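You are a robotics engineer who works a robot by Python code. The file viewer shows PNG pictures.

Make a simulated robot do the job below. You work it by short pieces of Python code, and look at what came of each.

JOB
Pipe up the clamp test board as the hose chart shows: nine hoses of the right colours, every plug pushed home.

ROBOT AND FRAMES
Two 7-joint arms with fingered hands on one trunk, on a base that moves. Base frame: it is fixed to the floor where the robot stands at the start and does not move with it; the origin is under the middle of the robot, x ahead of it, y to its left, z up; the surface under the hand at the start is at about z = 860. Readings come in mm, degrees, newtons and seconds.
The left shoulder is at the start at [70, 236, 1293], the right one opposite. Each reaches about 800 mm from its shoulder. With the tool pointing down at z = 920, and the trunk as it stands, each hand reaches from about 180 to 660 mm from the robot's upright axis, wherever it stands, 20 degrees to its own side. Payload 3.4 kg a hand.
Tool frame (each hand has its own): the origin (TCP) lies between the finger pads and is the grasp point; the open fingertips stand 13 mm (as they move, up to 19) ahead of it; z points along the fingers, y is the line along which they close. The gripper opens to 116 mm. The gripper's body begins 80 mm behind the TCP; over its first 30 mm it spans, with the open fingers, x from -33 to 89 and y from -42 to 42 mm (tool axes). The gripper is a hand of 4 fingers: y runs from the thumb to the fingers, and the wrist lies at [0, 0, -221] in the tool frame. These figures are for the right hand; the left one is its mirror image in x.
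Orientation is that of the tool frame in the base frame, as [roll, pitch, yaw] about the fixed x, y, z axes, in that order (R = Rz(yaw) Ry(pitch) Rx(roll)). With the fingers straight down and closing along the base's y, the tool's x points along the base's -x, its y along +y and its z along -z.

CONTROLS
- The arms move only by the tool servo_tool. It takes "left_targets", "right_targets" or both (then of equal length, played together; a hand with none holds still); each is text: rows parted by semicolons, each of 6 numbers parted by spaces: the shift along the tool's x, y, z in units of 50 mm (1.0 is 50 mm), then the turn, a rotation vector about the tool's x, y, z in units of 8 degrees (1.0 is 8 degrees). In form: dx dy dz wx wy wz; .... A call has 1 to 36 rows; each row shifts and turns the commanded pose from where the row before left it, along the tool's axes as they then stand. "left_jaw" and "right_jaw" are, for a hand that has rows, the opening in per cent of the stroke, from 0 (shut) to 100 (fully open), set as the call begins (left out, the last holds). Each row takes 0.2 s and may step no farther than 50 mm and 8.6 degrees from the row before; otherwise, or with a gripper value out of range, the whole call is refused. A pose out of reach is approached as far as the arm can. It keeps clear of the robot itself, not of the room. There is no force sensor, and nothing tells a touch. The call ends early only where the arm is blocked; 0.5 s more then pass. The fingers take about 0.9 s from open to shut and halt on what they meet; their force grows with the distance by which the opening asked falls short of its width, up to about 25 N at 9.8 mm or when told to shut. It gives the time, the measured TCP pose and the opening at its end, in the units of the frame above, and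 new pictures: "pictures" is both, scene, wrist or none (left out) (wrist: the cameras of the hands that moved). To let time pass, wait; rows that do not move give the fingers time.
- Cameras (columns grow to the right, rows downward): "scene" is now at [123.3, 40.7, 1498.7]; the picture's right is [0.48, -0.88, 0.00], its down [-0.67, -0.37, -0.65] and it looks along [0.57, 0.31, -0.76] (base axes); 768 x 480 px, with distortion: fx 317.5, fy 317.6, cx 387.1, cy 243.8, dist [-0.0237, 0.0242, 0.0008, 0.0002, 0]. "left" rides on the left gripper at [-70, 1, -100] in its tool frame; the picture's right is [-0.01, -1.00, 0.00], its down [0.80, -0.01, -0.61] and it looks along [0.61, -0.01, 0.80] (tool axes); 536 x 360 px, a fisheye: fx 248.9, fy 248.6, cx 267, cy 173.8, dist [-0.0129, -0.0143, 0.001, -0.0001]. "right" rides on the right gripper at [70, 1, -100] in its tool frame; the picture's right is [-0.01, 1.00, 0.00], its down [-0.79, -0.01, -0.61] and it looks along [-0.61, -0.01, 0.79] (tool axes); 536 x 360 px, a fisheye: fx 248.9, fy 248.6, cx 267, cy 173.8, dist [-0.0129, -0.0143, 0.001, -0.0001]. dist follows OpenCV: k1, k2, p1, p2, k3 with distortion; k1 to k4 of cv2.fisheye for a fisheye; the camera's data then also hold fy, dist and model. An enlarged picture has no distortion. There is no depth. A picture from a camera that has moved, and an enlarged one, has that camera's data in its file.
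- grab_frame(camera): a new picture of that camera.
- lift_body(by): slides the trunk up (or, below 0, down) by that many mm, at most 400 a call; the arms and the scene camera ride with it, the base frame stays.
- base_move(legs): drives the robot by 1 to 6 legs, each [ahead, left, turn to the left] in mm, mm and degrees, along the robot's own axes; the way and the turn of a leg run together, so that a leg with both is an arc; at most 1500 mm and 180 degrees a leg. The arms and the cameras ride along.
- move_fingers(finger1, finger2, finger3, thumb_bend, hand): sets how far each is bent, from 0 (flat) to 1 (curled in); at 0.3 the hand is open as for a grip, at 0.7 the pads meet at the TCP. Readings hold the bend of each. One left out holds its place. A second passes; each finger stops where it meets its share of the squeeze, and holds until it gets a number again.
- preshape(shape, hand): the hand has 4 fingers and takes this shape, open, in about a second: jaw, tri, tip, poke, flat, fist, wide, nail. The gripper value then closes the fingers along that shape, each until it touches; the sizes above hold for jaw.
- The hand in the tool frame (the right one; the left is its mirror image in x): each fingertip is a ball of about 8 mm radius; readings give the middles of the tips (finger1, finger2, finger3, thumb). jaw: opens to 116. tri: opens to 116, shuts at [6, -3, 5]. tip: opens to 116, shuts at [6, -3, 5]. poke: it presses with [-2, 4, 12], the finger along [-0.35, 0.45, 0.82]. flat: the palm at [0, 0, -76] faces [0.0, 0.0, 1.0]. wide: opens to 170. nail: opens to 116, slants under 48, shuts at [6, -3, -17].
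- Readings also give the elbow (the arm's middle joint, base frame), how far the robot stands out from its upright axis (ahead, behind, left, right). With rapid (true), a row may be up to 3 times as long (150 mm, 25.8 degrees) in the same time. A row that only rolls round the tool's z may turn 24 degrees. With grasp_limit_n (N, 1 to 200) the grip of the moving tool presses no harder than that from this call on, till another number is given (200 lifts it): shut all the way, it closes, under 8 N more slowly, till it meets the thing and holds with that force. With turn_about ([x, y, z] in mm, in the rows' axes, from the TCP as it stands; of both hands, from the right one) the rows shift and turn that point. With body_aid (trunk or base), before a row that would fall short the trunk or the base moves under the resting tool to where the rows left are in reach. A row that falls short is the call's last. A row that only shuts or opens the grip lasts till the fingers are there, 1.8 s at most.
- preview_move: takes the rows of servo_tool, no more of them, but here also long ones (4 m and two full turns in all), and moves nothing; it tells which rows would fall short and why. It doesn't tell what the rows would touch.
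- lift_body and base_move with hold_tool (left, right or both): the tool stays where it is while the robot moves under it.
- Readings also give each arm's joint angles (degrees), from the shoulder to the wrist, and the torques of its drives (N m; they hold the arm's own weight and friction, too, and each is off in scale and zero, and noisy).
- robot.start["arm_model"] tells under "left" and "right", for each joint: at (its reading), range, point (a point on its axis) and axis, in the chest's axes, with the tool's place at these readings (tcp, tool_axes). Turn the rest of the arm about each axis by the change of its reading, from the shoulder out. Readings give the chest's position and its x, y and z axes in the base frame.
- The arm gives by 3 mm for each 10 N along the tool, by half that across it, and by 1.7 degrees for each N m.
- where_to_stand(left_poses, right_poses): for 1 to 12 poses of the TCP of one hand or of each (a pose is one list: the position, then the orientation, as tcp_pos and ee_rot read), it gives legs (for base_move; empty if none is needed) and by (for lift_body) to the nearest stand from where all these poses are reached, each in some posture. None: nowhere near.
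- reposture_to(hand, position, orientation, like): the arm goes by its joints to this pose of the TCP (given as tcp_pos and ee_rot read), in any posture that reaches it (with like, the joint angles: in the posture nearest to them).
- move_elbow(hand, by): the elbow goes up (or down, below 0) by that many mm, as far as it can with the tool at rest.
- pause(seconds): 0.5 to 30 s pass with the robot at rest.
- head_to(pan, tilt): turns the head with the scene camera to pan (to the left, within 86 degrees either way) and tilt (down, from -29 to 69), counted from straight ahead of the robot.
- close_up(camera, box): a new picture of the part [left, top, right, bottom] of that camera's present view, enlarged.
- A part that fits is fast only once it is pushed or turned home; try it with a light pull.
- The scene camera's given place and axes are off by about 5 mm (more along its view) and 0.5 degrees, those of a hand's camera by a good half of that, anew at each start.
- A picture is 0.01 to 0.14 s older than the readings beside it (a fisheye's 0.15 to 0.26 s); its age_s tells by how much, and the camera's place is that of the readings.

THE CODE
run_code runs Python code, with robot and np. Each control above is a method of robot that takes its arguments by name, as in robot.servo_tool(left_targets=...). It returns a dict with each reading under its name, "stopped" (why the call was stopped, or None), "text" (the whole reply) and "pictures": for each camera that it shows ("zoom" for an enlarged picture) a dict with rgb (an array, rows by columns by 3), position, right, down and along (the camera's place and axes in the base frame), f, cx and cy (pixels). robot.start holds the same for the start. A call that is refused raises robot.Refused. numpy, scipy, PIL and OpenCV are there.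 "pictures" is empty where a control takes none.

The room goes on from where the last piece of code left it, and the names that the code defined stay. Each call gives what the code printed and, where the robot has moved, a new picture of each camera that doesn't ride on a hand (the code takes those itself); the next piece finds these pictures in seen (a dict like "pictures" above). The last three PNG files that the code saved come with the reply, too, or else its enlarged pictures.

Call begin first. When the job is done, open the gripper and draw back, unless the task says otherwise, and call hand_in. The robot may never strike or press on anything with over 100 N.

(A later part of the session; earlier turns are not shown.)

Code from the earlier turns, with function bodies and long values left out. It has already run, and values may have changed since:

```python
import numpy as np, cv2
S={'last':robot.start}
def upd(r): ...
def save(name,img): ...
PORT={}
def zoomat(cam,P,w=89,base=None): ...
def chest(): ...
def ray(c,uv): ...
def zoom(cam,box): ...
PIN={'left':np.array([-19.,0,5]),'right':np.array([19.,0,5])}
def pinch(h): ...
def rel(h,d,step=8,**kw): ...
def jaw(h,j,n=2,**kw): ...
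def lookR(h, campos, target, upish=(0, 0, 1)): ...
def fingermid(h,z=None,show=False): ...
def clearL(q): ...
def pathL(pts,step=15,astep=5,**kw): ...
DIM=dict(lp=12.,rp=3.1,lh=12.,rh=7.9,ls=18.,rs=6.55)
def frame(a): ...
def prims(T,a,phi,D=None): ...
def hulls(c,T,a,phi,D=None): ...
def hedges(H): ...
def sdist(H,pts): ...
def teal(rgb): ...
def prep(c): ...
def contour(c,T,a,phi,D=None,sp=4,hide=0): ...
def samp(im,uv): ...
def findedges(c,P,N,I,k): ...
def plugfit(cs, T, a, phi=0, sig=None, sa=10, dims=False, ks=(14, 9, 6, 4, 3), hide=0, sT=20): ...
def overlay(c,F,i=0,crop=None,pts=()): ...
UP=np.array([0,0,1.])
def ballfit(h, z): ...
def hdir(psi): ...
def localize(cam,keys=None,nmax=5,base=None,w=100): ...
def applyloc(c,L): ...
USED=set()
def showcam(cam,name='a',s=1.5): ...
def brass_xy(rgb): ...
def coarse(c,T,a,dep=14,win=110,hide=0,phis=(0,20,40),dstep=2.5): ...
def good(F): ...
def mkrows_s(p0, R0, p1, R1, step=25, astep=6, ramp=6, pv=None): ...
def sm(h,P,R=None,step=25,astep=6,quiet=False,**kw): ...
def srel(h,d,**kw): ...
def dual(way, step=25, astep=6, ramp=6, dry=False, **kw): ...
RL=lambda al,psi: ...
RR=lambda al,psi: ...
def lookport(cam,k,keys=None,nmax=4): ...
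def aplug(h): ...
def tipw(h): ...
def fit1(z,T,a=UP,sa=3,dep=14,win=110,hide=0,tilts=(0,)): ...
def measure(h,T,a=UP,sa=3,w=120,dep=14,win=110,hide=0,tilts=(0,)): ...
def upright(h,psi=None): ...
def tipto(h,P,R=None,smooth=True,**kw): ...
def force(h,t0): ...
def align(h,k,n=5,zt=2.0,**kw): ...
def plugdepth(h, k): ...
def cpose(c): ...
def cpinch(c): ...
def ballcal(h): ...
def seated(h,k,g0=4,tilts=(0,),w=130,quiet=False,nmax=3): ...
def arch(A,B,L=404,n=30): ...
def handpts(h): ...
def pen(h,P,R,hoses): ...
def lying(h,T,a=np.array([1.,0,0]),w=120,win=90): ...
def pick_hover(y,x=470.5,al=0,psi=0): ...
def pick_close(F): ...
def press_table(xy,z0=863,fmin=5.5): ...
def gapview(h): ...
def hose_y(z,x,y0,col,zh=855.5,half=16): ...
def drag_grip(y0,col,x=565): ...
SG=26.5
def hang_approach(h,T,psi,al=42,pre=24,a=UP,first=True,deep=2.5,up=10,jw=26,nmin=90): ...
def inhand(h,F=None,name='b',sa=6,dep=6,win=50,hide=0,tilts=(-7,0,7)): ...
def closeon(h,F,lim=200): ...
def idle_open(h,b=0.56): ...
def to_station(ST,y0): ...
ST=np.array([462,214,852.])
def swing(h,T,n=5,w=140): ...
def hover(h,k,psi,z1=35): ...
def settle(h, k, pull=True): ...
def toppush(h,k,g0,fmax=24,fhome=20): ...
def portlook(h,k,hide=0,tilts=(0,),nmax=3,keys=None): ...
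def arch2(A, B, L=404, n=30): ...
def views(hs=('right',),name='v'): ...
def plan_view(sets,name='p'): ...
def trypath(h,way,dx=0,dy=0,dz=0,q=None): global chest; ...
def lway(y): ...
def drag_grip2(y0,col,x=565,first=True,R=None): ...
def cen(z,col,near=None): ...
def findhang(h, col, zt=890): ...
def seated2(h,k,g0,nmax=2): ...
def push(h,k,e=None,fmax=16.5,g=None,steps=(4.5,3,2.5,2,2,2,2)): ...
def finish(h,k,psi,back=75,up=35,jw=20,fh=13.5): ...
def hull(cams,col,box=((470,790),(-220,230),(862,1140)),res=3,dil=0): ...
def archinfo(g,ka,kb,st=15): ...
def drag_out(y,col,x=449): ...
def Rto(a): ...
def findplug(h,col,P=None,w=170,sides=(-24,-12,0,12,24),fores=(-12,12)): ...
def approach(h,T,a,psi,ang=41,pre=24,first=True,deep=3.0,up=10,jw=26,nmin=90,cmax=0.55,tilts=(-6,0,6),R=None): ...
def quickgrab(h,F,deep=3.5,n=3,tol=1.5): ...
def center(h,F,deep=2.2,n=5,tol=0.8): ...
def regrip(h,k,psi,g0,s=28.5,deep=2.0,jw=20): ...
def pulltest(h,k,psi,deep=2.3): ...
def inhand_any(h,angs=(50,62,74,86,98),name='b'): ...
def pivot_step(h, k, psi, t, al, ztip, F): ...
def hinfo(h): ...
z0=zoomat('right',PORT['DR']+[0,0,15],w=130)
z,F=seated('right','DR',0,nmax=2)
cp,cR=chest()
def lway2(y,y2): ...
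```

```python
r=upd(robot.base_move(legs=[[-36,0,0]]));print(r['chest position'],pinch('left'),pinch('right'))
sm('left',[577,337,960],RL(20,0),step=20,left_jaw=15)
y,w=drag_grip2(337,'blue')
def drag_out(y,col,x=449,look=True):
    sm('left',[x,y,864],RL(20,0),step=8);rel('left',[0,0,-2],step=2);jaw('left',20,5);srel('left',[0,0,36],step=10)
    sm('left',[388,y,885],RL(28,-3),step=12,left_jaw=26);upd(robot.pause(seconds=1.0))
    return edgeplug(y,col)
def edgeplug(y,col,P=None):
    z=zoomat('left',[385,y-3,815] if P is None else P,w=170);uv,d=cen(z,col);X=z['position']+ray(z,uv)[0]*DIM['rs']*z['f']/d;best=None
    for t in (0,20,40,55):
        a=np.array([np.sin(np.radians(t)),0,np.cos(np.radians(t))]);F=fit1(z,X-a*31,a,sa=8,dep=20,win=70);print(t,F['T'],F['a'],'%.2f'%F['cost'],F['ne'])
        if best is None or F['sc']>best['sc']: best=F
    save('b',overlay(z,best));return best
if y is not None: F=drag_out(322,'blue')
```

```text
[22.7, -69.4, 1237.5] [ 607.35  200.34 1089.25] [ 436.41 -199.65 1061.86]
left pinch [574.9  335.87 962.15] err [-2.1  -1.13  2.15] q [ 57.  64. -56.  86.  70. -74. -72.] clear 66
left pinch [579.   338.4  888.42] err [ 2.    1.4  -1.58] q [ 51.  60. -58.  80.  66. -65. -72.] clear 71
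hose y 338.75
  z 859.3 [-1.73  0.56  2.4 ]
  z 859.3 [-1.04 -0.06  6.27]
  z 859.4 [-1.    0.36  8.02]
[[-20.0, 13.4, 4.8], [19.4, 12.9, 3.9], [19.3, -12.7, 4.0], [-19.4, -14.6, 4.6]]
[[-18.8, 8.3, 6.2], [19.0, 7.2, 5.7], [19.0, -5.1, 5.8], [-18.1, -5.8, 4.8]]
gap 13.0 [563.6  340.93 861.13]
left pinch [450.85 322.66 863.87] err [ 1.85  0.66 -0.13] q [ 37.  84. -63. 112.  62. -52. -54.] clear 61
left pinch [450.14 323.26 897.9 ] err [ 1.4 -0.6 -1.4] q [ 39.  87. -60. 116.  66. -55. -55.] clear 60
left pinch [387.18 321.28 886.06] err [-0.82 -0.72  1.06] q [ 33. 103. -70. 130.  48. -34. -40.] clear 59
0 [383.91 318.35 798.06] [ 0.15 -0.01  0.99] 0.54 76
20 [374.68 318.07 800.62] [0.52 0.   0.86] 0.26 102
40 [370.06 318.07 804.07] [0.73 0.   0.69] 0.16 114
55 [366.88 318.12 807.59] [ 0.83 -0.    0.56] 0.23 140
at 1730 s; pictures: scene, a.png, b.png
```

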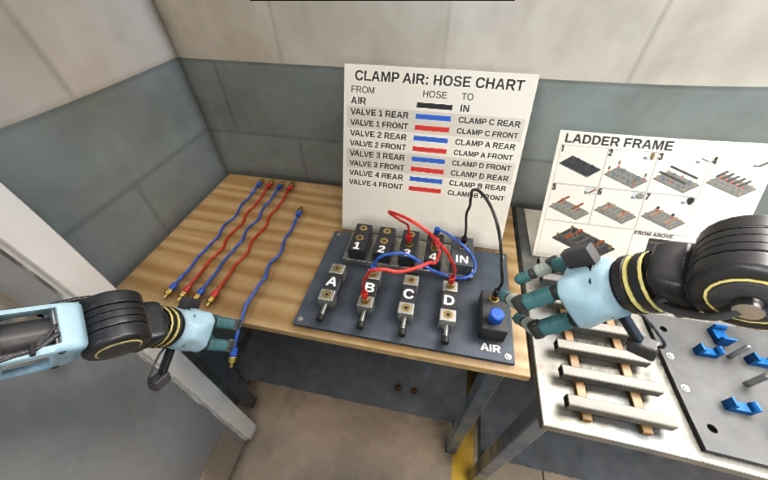

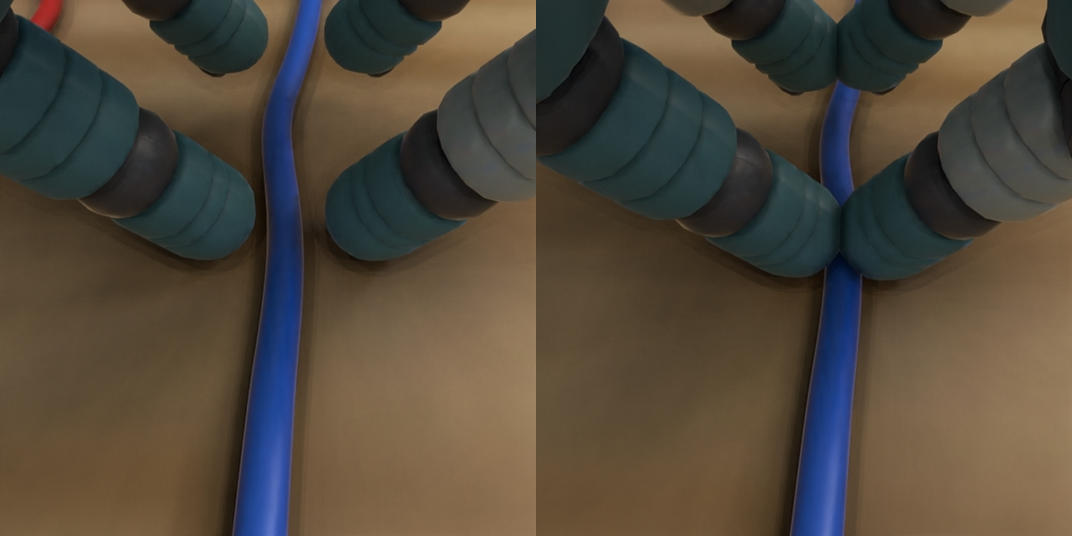

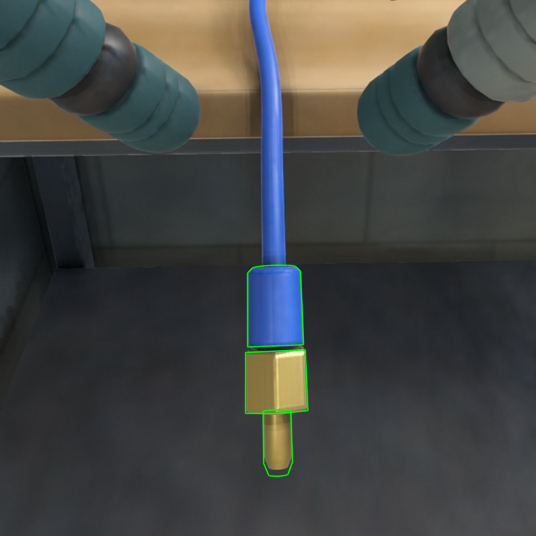

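```python
a=np.array([np.sin(np.radians(50)),0,np.cos(np.radians(50))]);T=np.array([368.5,318.1,805.3])
sm('left',[378,320,875],RL(6,0),step=10)
R=RL(-6,0);sm('left',T+a*SG-22*np.array([a[2],0,-a[0]])+5*a,R,step=10,left_jaw=24);upd(robot.pause(seconds=0.6))
z,F=measure('left',T,a,sa=6,dep=10,tilts=(-6,0,6));print(F['T'],F['a'],F['cost'])
ok,F=center('left',F,deep=2.55,tol=0.4,n=7);print(ok,np.round(S['last']['left_joint angles']))
```

```text
left pinch [378.21 320.98 876.12] err [0.21 0.98 1.12] q [ 35.  89. -60. 118.  73. -63. -57.] clear 59
left pinch [377.99 318.08 841.77] err [-0.5  -0.02 -0.63] q [ 37.  75. -60. 104.  75. -77. -63.] clear 74
[371.29 319.71 803.25] [ 0.73 -0.01  0.68] 0.3375454077534607
ahead,left,up [23.35  4.36 -4.69] side 0.2 [371.31 319.71 803.32] cost 0.34 162
ahead,left,up [-1.6   1.34 -0.46] side 0.1 [371.93 318.92 802.42] cost 0.26 194
ahead,left,up [-2.72  0.36 -0.52] side 0.2 [371.78 320.47 803.87] cost 0.25 197
True [ 37.  70. -61.  97.  74. -76. -66.]
at 1739 s; pictures: scene, a.png
```

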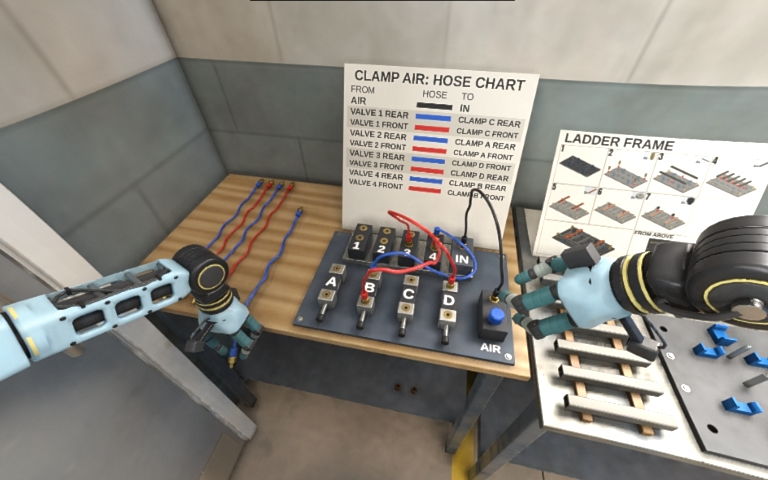

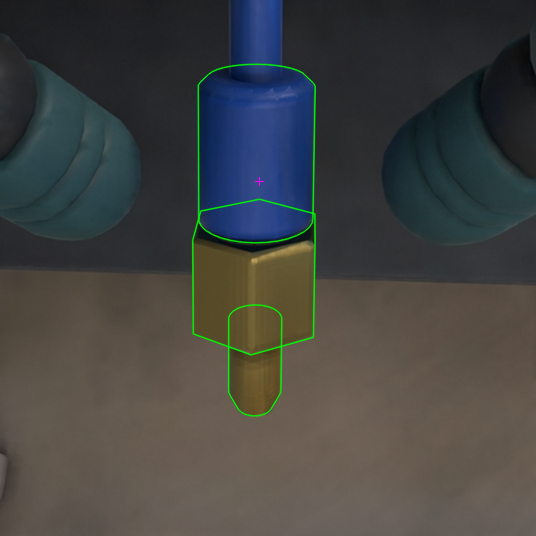

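```python
F=closeon('left',F);upd(robot.pause(seconds=1));z,F=inhand('left');showcam('left','l')
```

```text
7.0 [[-18.9, 11.9, 3.7], [19.0, 4.2, 2.7], [18.5, -5.0, 3.6], [-18.7, -11.7, 4.1]]
left in hand: angle 43.6 side 1.5 s 26.2 out -4.4 lat 0.6 cost 0.19 147
left in hand: angle 43.4 side 2.1 s 26.1 out -4.6 lat 0.7 cost 0.21 143
at 1744 s; pictures: scene, b.png, l.png
```

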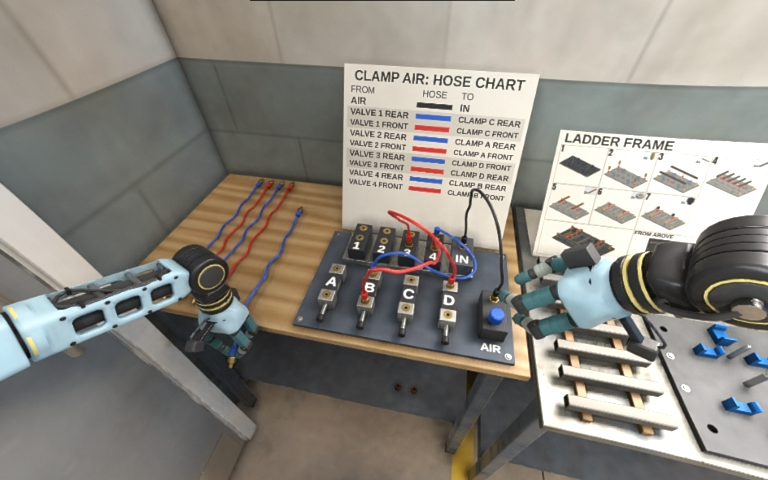

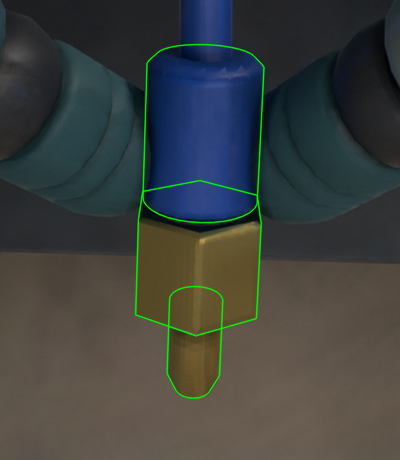

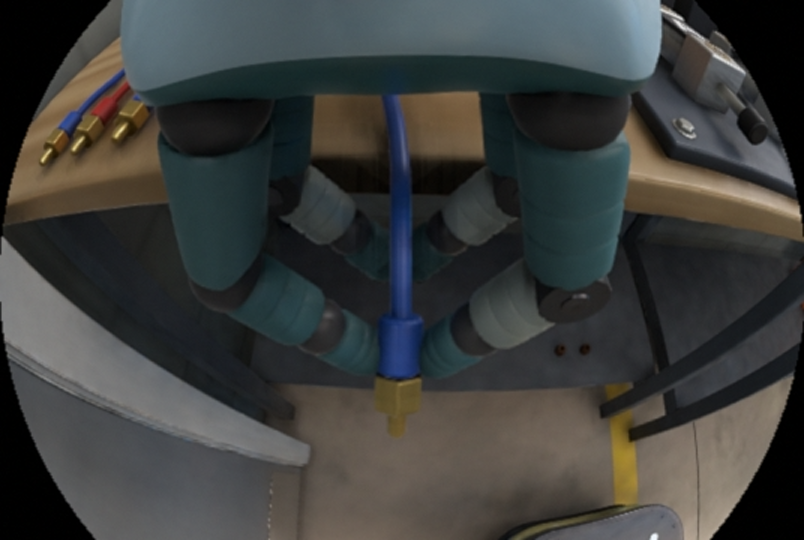

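```python
def grip(h,F,deep=2.2,lo=-3.6,hi=-0.7,tries=3):
    for i in range(tries):
        ok,F=center(h,F,deep=deep,tol=0.4,n=7)
        if not ok: return False,F
        jaw(h,17,3);jaw(h,0,1,grasp_limit_n=200);upd(robot.pause(seconds=1.0));z,F=inhand(h,F,dep=8,win=80)
        if F['cost']>0.4: upd(robot.pause(seconds=0.5));z,F=inhand(h,F,dep=8,win=80,tilts=(-5,0,5))
        p,R=cpose(z);Tt,a=R.T@(F['T']-p),R.T@F['a'];s=(PIN[h]-Tt)@a;o=Tt+s*a-PIN[h];fw=np.cross(a,[0,1,0]);fw*=np.sign(fw[2]);out=o@fw
        if lo<out<hi: return True,F
        if i<tries-1:
            deep+=0.3*np.sign(out+2.2);jaw(h,22,4);upd(robot.pause(seconds=0.6));z,F=measure(h,F['T'],F['a'],sa=6,dep=14,tilts=(-6,0,6))
    return False,F
jaw('left',22,4);upd(robot.pause(seconds=0.6));z,F=measure('left',F['T'],F['a'],sa=6,dep=10,tilts=(-6,0,6))
ok,F=grip('left',F,deep=2.1);print(ok)
```

```text
ahead,left,up [-3.01 -0.5  -0.12] side -0.1 [371.8  319.43 804.47] cost 0.22 197
ahead,left,up [-1.92 -0.73  0.38] side -0.0 [372.43 319.11 804.16] cost 0.24 195
left in hand: angle 43.1 side 1.8 s 25.6 out -3.1 lat 2.5 cost 0.48 149
left in hand: angle 43.5 side 2.0 s 25.5 out -3.1 lat 2.4 cost 0.40 149
True
at 1750 s; pictures: scene, a.png, b.png
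```

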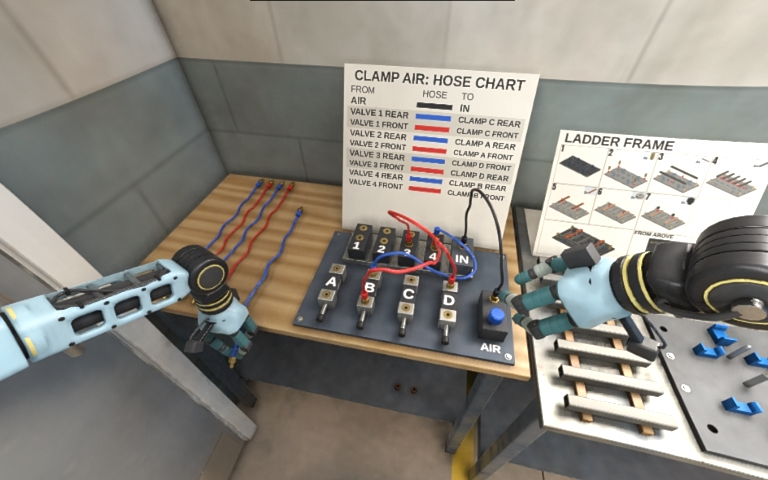

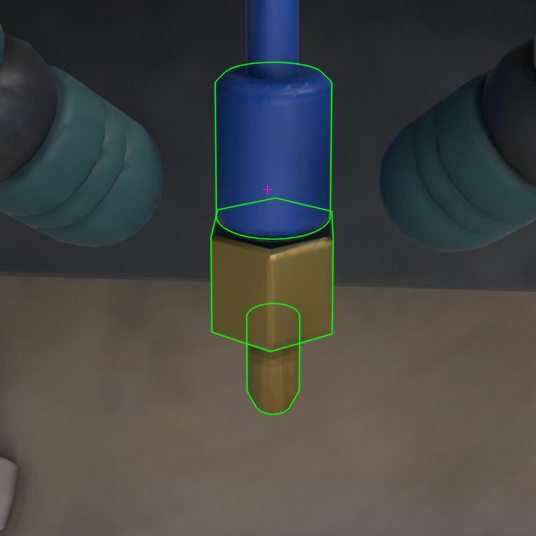

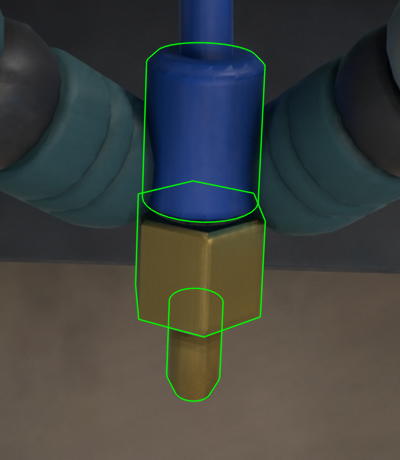

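```python
dual([([398,320,885],RL(-2,0),None,None),([485,305,1000],RL(10,-10),None,None),([540,280,1130],RL(18,-20),None,None),([520,262,1255],RL(26,-25),None,None)],step=13)
upd(robot.pause(seconds=0.3));z,F=inhand('left',tilts=(-14,-7,0,7,14),name=None)
sm('left',[384,252,1245],RL(26,-25),step=8)
sm('right',[440,-100,1060],RR(38,48),step=25,right_jaw=30)
sm('right',ST+[0,0,85]-62*hdir(48),RR(38,48),step=20);upd(robot.pause(seconds=1.0))
z,F=inhand('left',tilts=(-14,-7,0,7,14))
z,F=findplug('right','blue',P=np.r_[485,205,920],sides=(-12,0,12));save('a',overlay(z,F));views(('right','left'))
```

```text
max span 579 rows 43
L [ 518.29  260.21 1254.53] [-1.71 -1.79 -0.47] [  92.   61.  -49.   93.   90. -107.  -83.] clear 58 
R [ 435.33 -201.43 1063.24] [ 0.  -0.2  0.1] [ 84.  73. -81. 135. -94.  56.  99.]
Traceback (most recent call last):
  File "code217", line 2, in <module>
    upd(robot.pause(seconds=0.3));z,F=inhand('left',tilts=(-14,-7,0,7,14),name=None)
        ~~~~~~~~~~~^^^^^^^^^^^^^
Refused: 0.3 is not a number from 0.5 to 30
at 1762 s; pictures: scene
```

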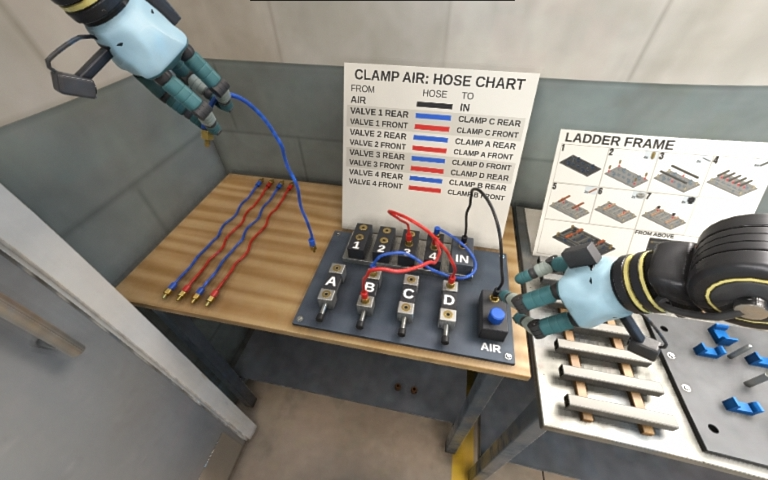

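```python
sm('left',[384,252,1245],RL(26,-25),step=8)
sm('right',[440,-100,1060],RR(38,48),step=25,right_jaw=30)
sm('right',ST+[0,0,85]-62*hdir(48),RR(38,48),step=20);upd(robot.pause(seconds=1.0))
z,F=inhand_any('left',angs=(45,55,65))
z,F=findplug('right','blue',P=np.r_[485,205,920],sides=(-12,0,12));save('a',overlay(z,F));views(('right','left'))
```

```text
left pinch [ 383.66  253.22 1246.03] err [-0.34  1.22  1.03] q [  87.   84.  -39.  121.  109. -105.  -72.] clear 61
right pinch [ 441.15  -97.94 1058.84] err [ 1.15  2.06 -1.16] q [  85.   48.  -84.  132. -114.   64.  130.] 
right pinch [419.94 167.65 936.86] err [-0.58 -0.28 -0.14] q [  73.  -10.  -96.   85. -138.   62.  147.] 
left angle 50.3 side 1.2 s 25.9 out -5.2 lat 3.0 cost 0.12 146
plug [484.47 204.58 899.76] [-0.01 -0.02  1.  ] 0.02 70
at 1779 s; pictures: scene, b.png, a.png, v.png
```

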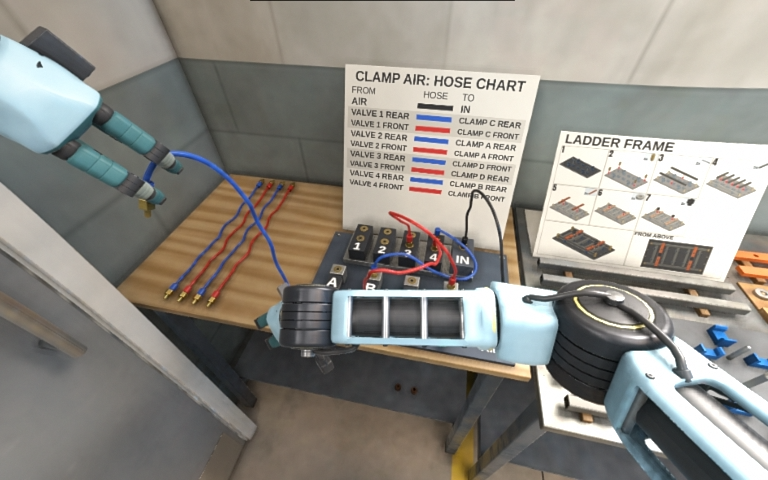

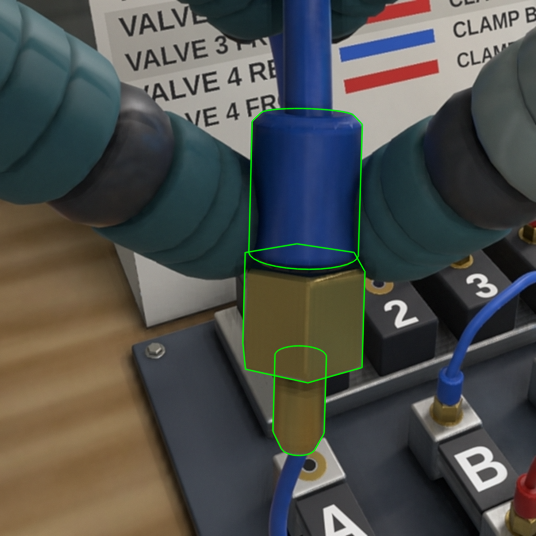

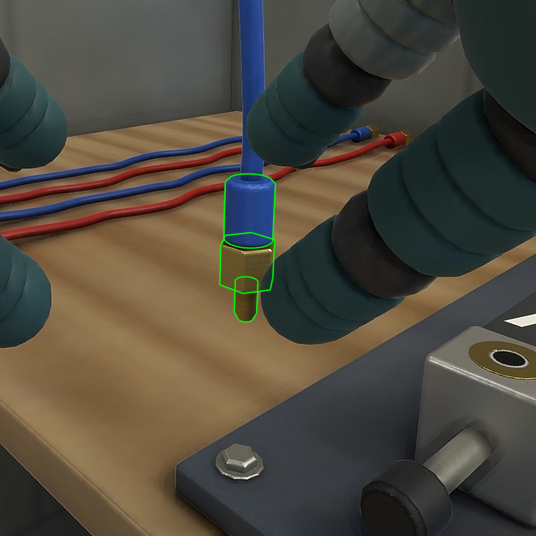

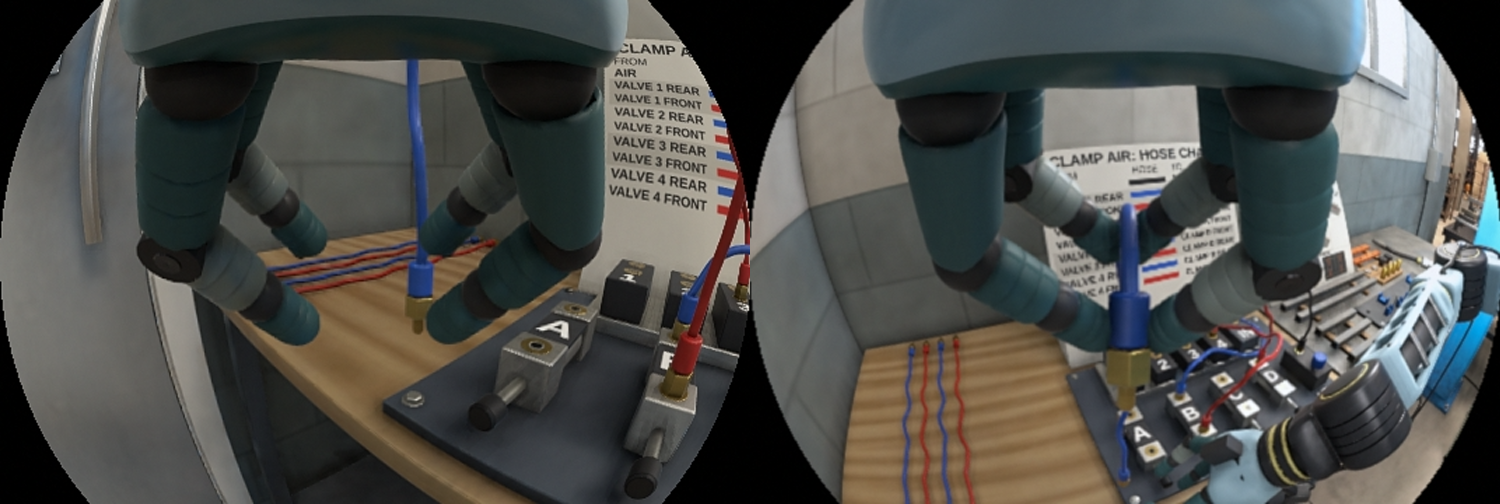

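```python
T=F['T'];sm('right',T+UP*SG-16*hdir(48)+[0,0,3],RR(39,48),step=12,right_jaw=24);upd(robot.pause(seconds=0.5))
z,F=measure('right',T,UP,w=110,sa=5,dep=10)
ok,F=grip('right',F,deep=2.0,lo=-3.8,hi=-0.8,tries=2);print(ok)
if ok: idle_open('right')
z,F=inhand_any('left',angs=(45,55),name='c')
```

```text
right pinch [473.19 193.15 930.45] err [-0.57  0.46  1.19] q [  72.  -16.  -94.   67. -134.   54.  138.] 
ahead,left,up [16.22 -2.1  -4.7 ] side -0.4 [485.09 203.41 898.53] cost 0.06 176
ahead,left,up [-1.67 -0.53 -0.51] side -0.3 [485.62 204.76 898.22] cost 0.07 200
right in hand: angle 38.3 side 1.2 s 25.8 out -3.3 lat -1.5 cost 0.14 159
True
left angle 50.4 side 1.2 s 25.9 out -5.2 lat 3.0 cost 0.10 146
at 1789 s; pictures: scene, a.png, b.png, c.png
```

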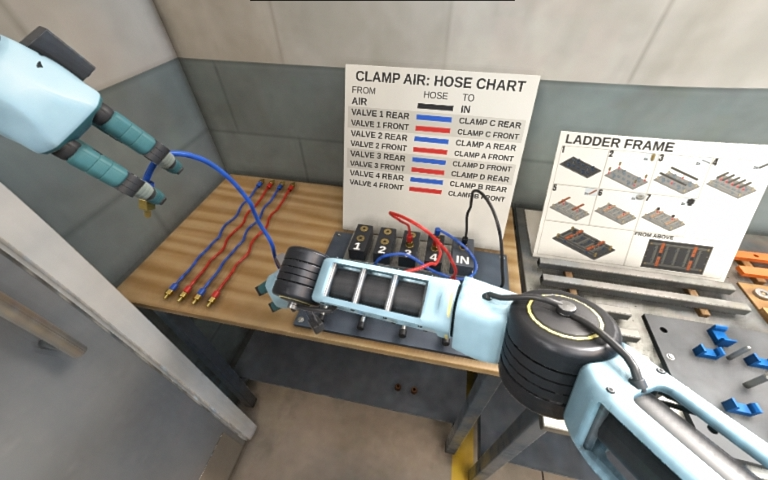

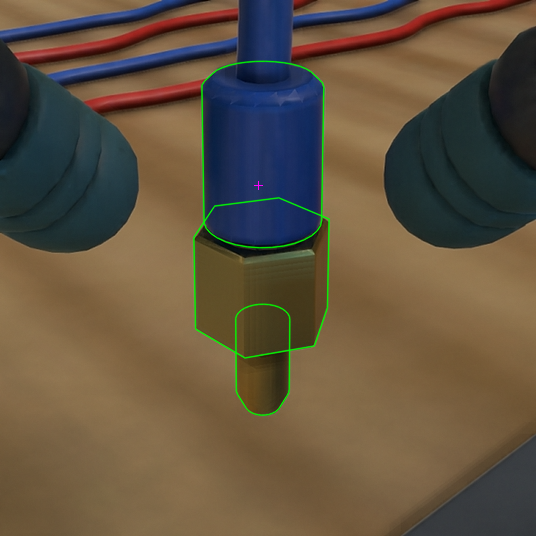

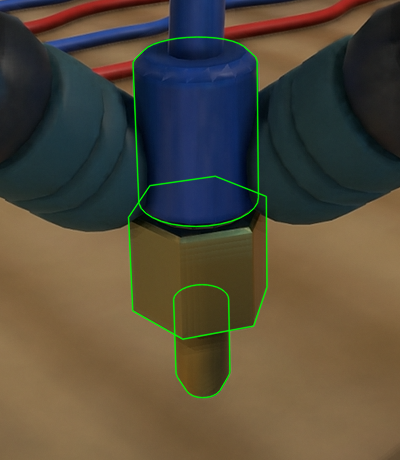

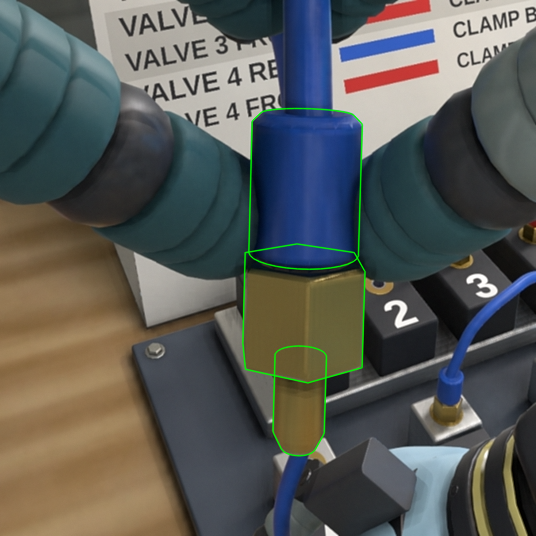

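```python
cp,cR=chest();off0=pinch('left')-pinch('right');print(off0)
def follow(Pr,psi,al=28,r=110,dz=318): return (np.array(Pr,float)-r*hdir(psi)+[0,0,dz],RL(al,psi))
WR=[([475,185,965],RR(39,45)),([447,70,965],RR(39,32)),([450,-50,965],RR(39,22)),([512,-108,950],RR(39,15)),([516,-108,913],RR(39,15))]
WL=[follow(WR[0][0],-40,30),follow(WR[1][0],-62,32),follow(WR[2][0],-72,32),follow(WR[3][0],-75,32),follow(WR[4][0],-75,32)]
trypath('left',WL);trypath('right',WR)
```

```text
[-105.26   48.76  319.  ]
   [ 391.  256. 1283.] [  88.   80.  -37.  113.  114. -106.  -88.] 0.0 62 [ 151.  434. 1260.]
   [ 395.  167. 1283.] [  89.   67.  -38.  113.  118. -104.  -94.] 0.0 60 [ 210.  413. 1259.]
   [ 416.   55. 1283.] [  94.   46.  -46.  109.  112. -100.  -90.] 0.0 80 [ 289.  352. 1272.]
   [ 484.   -2. 1268.] [ 95.  33. -54.  93. 103. -97. -99.] 0.0 133 [ 327.  297. 1277.]
   [ 488.   -2. 1231.] [ 90.  35. -55.  97. 101. -93. -99.] 0.0 123 [ 323.  307. 1256.]
   [475 185 965] [  75.  -15.  -92.   70. -133.   59.  140.] 0.0  [ 335. -206. 1172.]
   [447  70 965] [  74.    5.  -93.  103. -143.   75.  161.] 0.0  [ 351. -302. 1161.]
   [450 -50 965] [  73.   27.  -93.  122. -146.   79.  168.] 0.0  [ 333. -402. 1164.]
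   [ 512 -108  950] [  73.   34.  -92.  115. -145.   72.  164.] 0.0  [ 318. -436. 1167.]
   [ 516 -108  913] [  69.   33.  -94.  111. -150.   68.  165.] 0.0  [ 315. -431. 1152.]
at 1789 s; pictures: none, as the robot has not moved
```

```python
WL2=[(p-[0,0,8 if i<3 else 30],R) for i,(p,R) in enumerate(WL)]
dual([(WL2[i][0],WL2[i][1],WR[i][0],WR[i][1]) for i in range(4)],step=13)
z,F=inhand_any('left',angs=(45,55),name='c')
ok,e,F=hover('right','DF',15,z1=25);print(ok,e,np.round(S['last']['right_joint angles']),hinfo('right'));showcam('right','r')
```

```text
max span 339 rows 35
L [ 485.4    -2.01 1239.84] [ 1.87 -0.26  1.84] [ 91.  35. -53.  97. 102. -95. -98.] clear 127 
R [ 510.77 -109.15  951.19] [-1.23 -1.15  1.19] [  76.   35.  -95.  117. -144.   72.  167.]
left angle 55.1 side 1.1 s 28.1 out -0.6 lat 3.1 cost 0.50 151
right pinch [ 518.84 -104.57  944.98] err [-0.21  1.42 -1.77] q [  76.   34.  -94.  114. -143.   70.  166.] 
right in hand: angle 38.3 side -0.0 s 25.7 out -3.2 lat -1.5 cost 0.20 146
right pinch [ 520.44 -105.99  930.15] err [1.41 0.07 1.49] q [  74.   33.  -96.  113. -146.   70.  166.] 
tip-port [ 2.42 -1.49  7.1 ] axis [-0.    0.01  1.  ] cost 0.18 128 ['DF', 'CF'] res 0.00
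tip-port [-0.46 -0.24  1.84] axis [0.   0.01 1.  ] cost 0.23 128 ['DF', 'CF'] res 0.01
True [-0.46 -0.24  1.84] [  74.   33.  -96.  113. -146.   70.  166.] angle 38.6 s 26.0 out -2.9 lat -1.5
at 1804 s; pictures: scene, c.png, a.png, r.png
```

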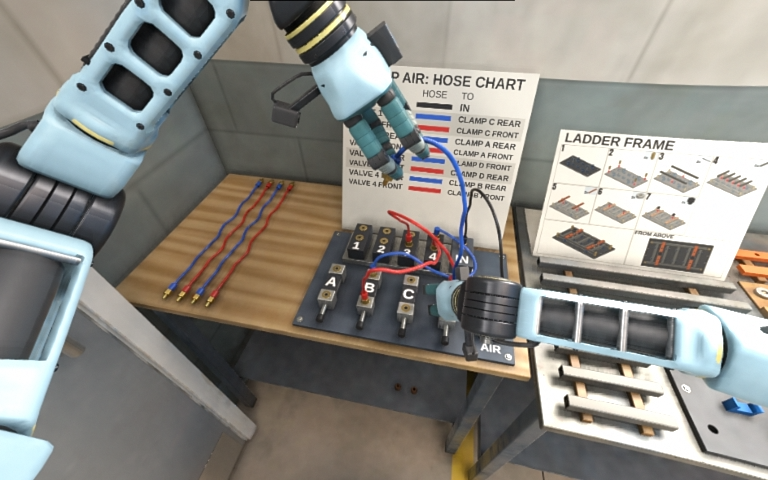

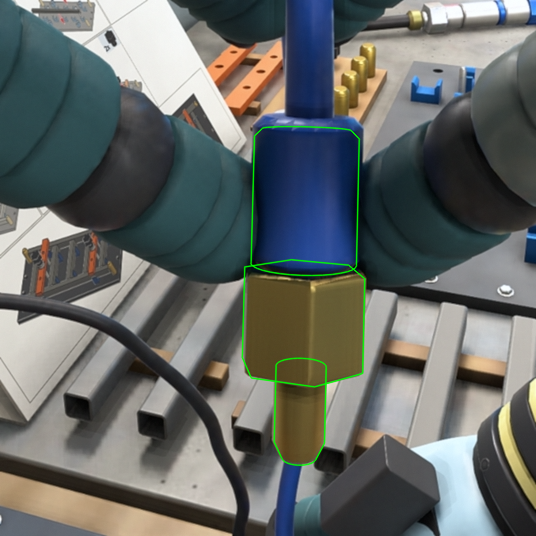

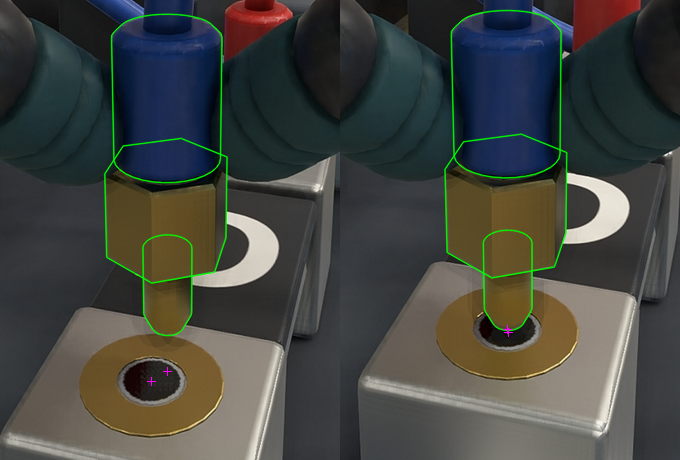

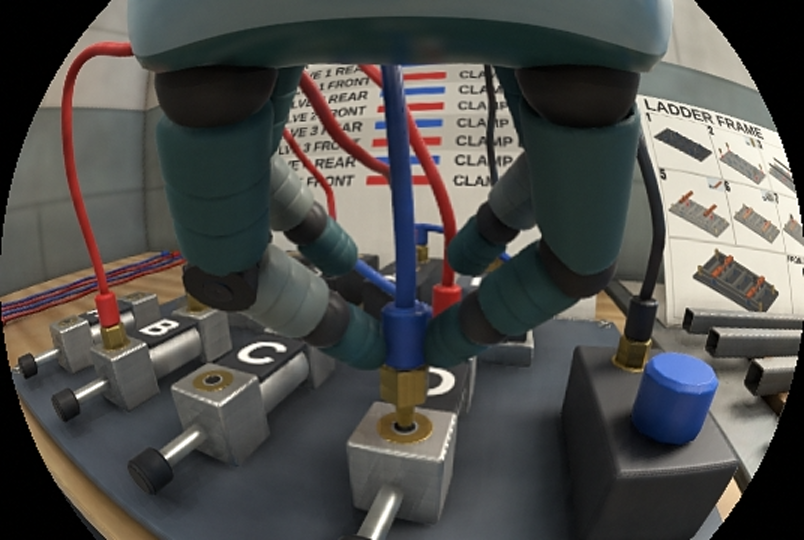

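```python
srel('left',[0,0,-14],step=5);upd(robot.pause(seconds=0.5))
ok,e,F=align('right','DF');print(ok,e)
if ok: home,f,g=push('right','DF',e);print(home,f,g)
```

```text
left pinch [ 485.84   -2.23 1226.72] err [ 0.39 -0.22  0.78] q [ 89.  36. -54.  99. 101. -94. -98.] clear 123
tip-port [-0.15 -0.15  1.69] axis [0.01 0.01 1.  ] cost 0.27 132 ['DF', 'CF'] res 0.00
True [-0.15 -0.15  1.69]
down 6.7 gap 8.7 s 26.3 foot [-1.3  -0.19] axis [-0.03  0.01] pinch [1.44 2.65] force [-0.68 -0.77  3.83] cost 0.18 99
down 4.5 gap 5.5 s 26.3 foot [-2.54  0.28] axis [-0.02  0.01] pinch [1.27 2.91] force [ 0.67 -0.47  6.95] cost 0.42 95
down 3.0 gap 5.3 s 25.1 foot [-0.39  0.95] axis [-0.04  0.  ] pinch [1.26 2.78] force [-0.04 -1.18 10.27] cost 0.47 98
down 2.5 gap 2.6 s 24.5 foot [0.92 2.  ] axis [-0.04 -0.02] pinch [1.43 3.07] force [ 1.31 -0.51  7.93] cost 0.43 92
down 2.0 gap 0.9 s 24.9 foot [-0.33  0.97] axis [-0.01  0.01] pinch [1.37 3.17] force [-0.64 -2.18 11.  ] cost 0.32 99
down 2.0 gap 0.9 s 24.7 foot [-0.06  1.03] axis [-0.02 -0.  ] pinch [1.13 3.35] force [ 0.97 -1.53 12.94] cost 0.35 102
down 2.0 gap 0.3 s 25.0 foot [-1.11  0.85] axis [0.01 0.01] pinch [1.88 3.62] force [-2.36 -3.73 17.49] cost 0.38 99
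True [-2.36 -3.73 17.49] 0.2793563555211449
at 1816 s; pictures: scene, a.png
```

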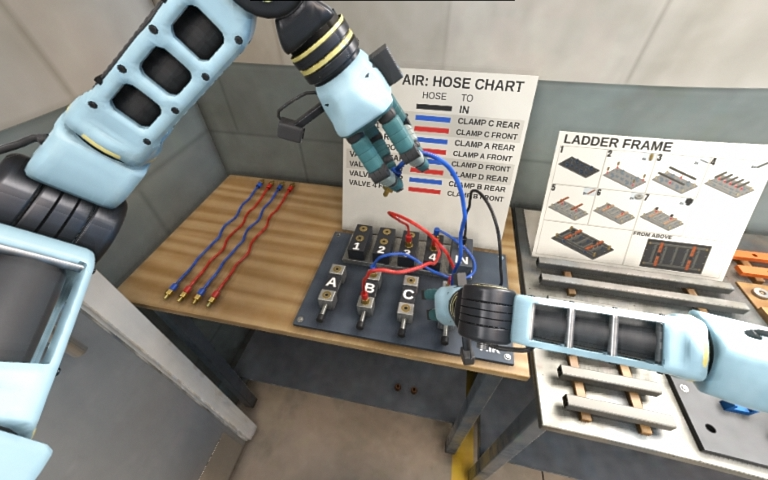

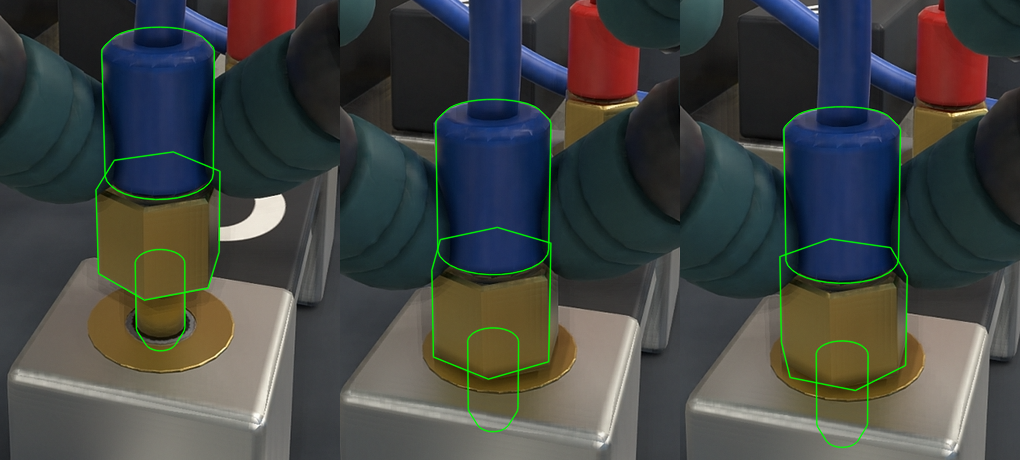

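```python
def settle(h,k,pull=True):
    t0=S['t0'];f=force(h,t0)
    if f[2]<9: rel(h,[0,0,-min((11-f[2])*0.5,4)],step=2);upd(robot.pause(seconds=0.5));f=force(h,t0)
    print('pressed',f[2].round(1))
    rel(h,[0,0,f[2]*0.42+2.2],step=2);upd(robot.pause(seconds=0.5));f=force(h,t0)
    if f[2]>-3: rel(h,[0,0,min((f[2]+5)*0.42,3)],step=2);upd(robot.pause(seconds=0.5));f=force(h,t0)
    z,F=seated(h,k,0,nmax=2);print('pull',f[2].round(1));save('b',overlay(z,F)[20:480,100:440])
    rel(h,[0,0,f[2]*0.4],step=2);return F['gap']<1.4 and f[2]<-2.5
if finish('right','DF',15,back=70,up=45,jw=22):
    sm('right',[440,-200,1050],RR(36,58),step=20)
    sm('right',[440,-328,1119],RR(35,80),step=25,right_jaw=100)
    views(('right','left'));z,F=inhand_any('left',angs=(45,55),name='c')
```

```text
pressed 17.5
DF gap 0.7 foot [-0.86 -0.01  1.23] axis [ 0.01 -0.    1.  ] cost 0.20 101 ['CF'] pinch [ 2.27  3.06 16.56]
pull -3.1
held True
DF gap 0.8 foot [-0.3   0.4   0.97] axis [0.03 0.01 1.  ] cost 0.25 155 ['CF'] pinch [ 2.73  4.45 16.71]
right pinch [ 449.23 -123.09  958.55] err [-1.39 -1.68  0.5 ] q [  72.   40.  -93.  131. -148.   80.  170.] 
right pinch [ 439.02 -200.41 1049.21] err [-0.98 -0.41 -0.79] q [ 84.  71. -83. 133. -94.  56.  95.] 
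right pinch [ 441.12 -328.39 1117.77] err [ 1.12 -0.39 -1.23] q [ 86.  82. -73. 114. -59.  78.  42.] 
left angle 55.5 side 1.0 s 28.1 out -0.8 lat 3.2 cost 0.47 157
at 1831 s; pictures: scene, b.png, v.png, c.png
```

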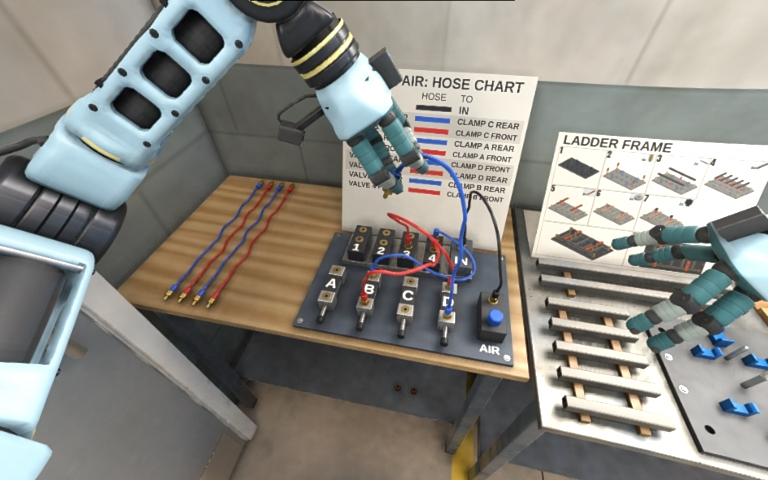

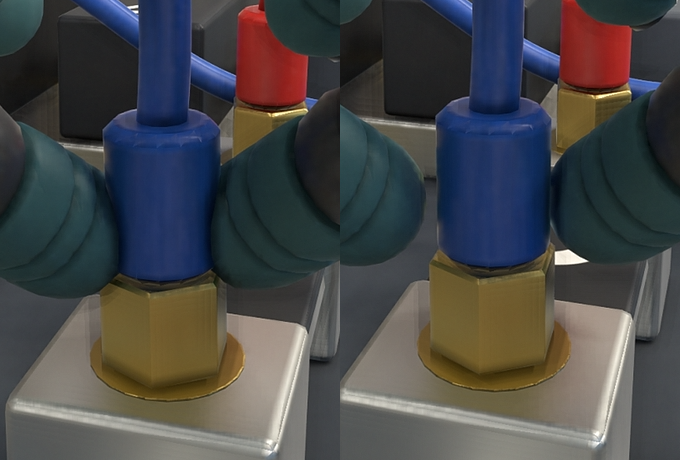

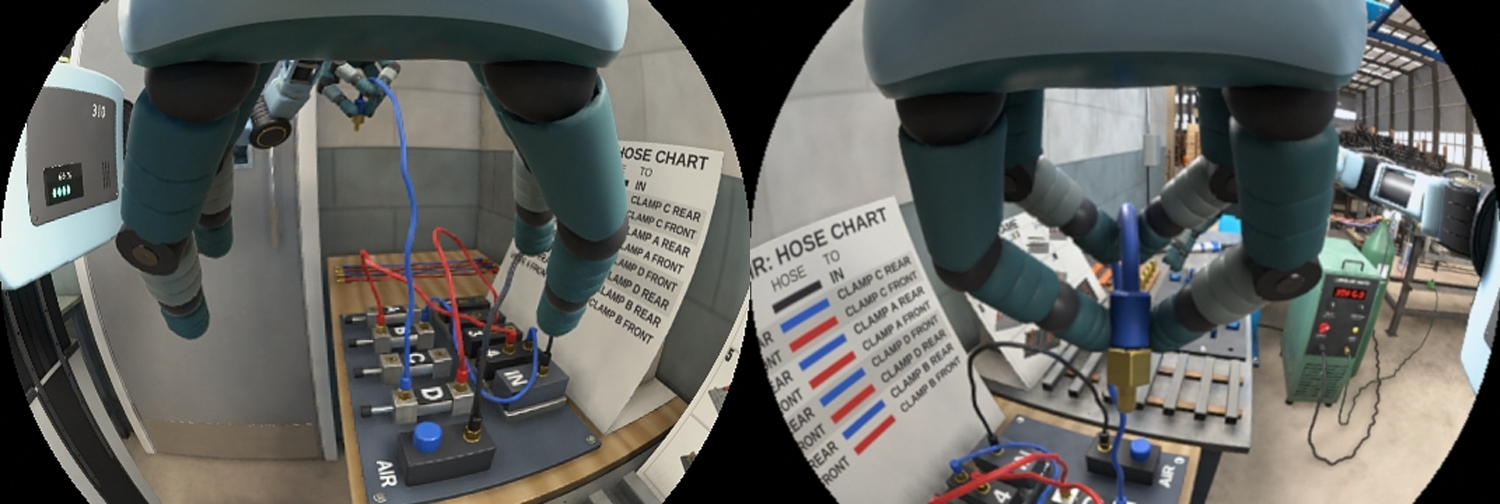

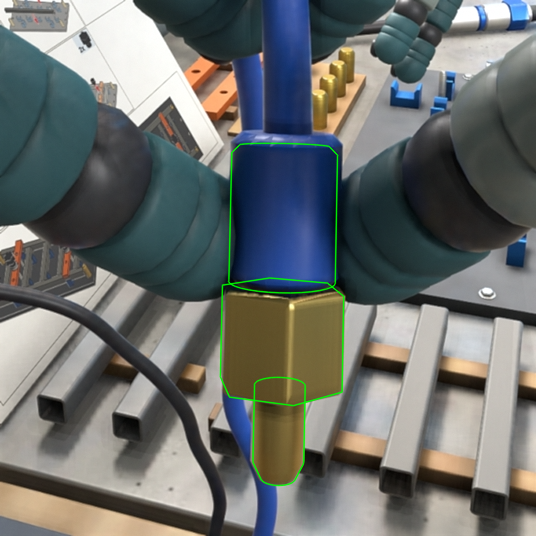

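```python
cs=zoom('scene',[300,180,540,330]);cr=zoomat('right',[620,-20,990],w=200)
g=hull([cs,cr],'red',box=((480,760),(-150,120),(915,1140)),res=2.5);print(len(g));plan_view([g]);save('s',cs['rgb']);save('r',cr['rgb'][::-1,::-1])
```

```text
5895
at 1831 s; pictures: p.png, s.png, r.png
```

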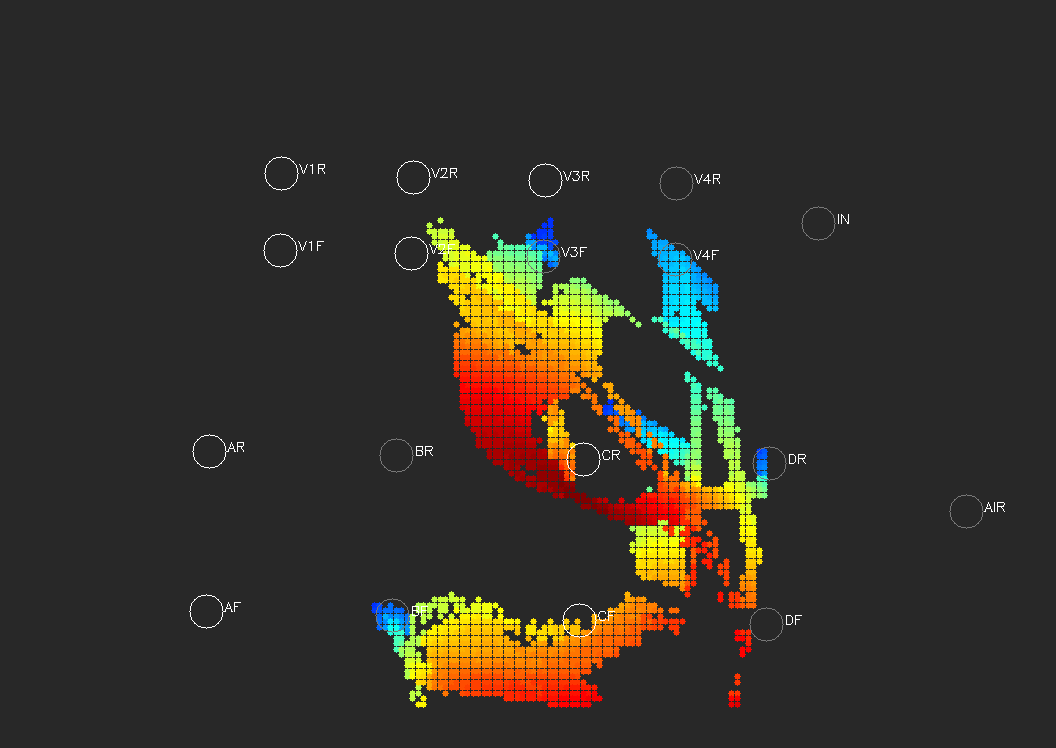

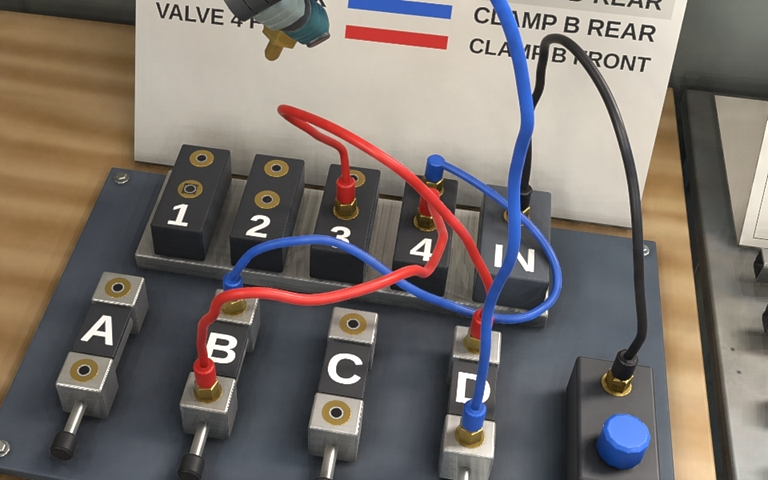

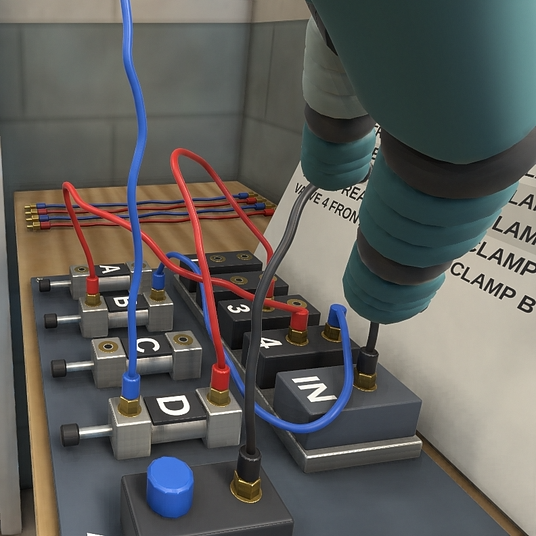

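```python
r=upd(robot.base_move(legs=[[91,0,0]]));print(r['chest position'],pinch('left'),pinch('right'))
cp,cR=chest();way=[([660,5,1185],RL(38,-90)),([738,25,1090],RL(46,-98)),([735,30,1000],RL(52,-98))]
trypath('left',way+[([718,-8,927],RL(53,-98))])
dual([(P,R,None,None) for P,R in way],step=10);upd(robot.pause(seconds=0.5))
z,F=inhand_any('left',angs=(45,55,65),name='c');views(('right','left'))
```

```text
[111.6, -71.0, 1242.3] [ 577.01   -3.43 1225.71] [ 533.82 -327.39 1117.67]
   [ 660    5 1185] [  84.   29.  -54.   73.  102.  -93. -133.] 0.0 183 [ 430.  274. 1232.]
   [ 738   25 1090] [  81.   11.  -42.   29.   91.  -97. -171.] 3.6 260 [ 450.  198. 1220.]
   [ 735   30 1000] [  65.   16.  -37.   41.   90.  -89. -171.] 17.8 229 [ 430.  223. 1149.]
   [718  -8 927] [  57.   15.  -41.   45.   90.  -80. -171.] 22.6 231 [ 415.  215. 1113.]
max span 427 rows 36
PREVIEW left hand would fall short: row 27, 29, 31, 33 (row 27: joint 7 at its end (1 is at the shoulder); short by 10.0 mm and 1.0 degrees; the last pose is in reach with the trunk moved by -50.0 mm; with body_aid the robot looks for a place from which the rows are in reach)
left fingertips at the last pose, as now bent (base frame): [[720.0, 34.0, 1000.0], [725.0, 10.0, 1030.0], [735.0, 9.0, 1030.0], [741.0, 32.0, 1001.0]]
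Traceback (most recent call last):
  File "code225", line 4, in <module>
    dual([(P,R,None,None) for P,R in way],step=10);upd(robot.pause(seconds=0.5))
    ~~~~^^^^^^^^^^^^^^^^^^^^^^^^^^^^^^^^^^^^^^^^^^
  File "code58", line 23, in dual
    if 'short' in tx or 'in reach' not in tx: print('PREVIEW',tx[:500]);raise RuntimeError('reach')
                                                                        ^^^^^^^^^^^^^^^^^^^^^^^^^^^
RuntimeError: reach
at 1833 s; pictures: scene
```

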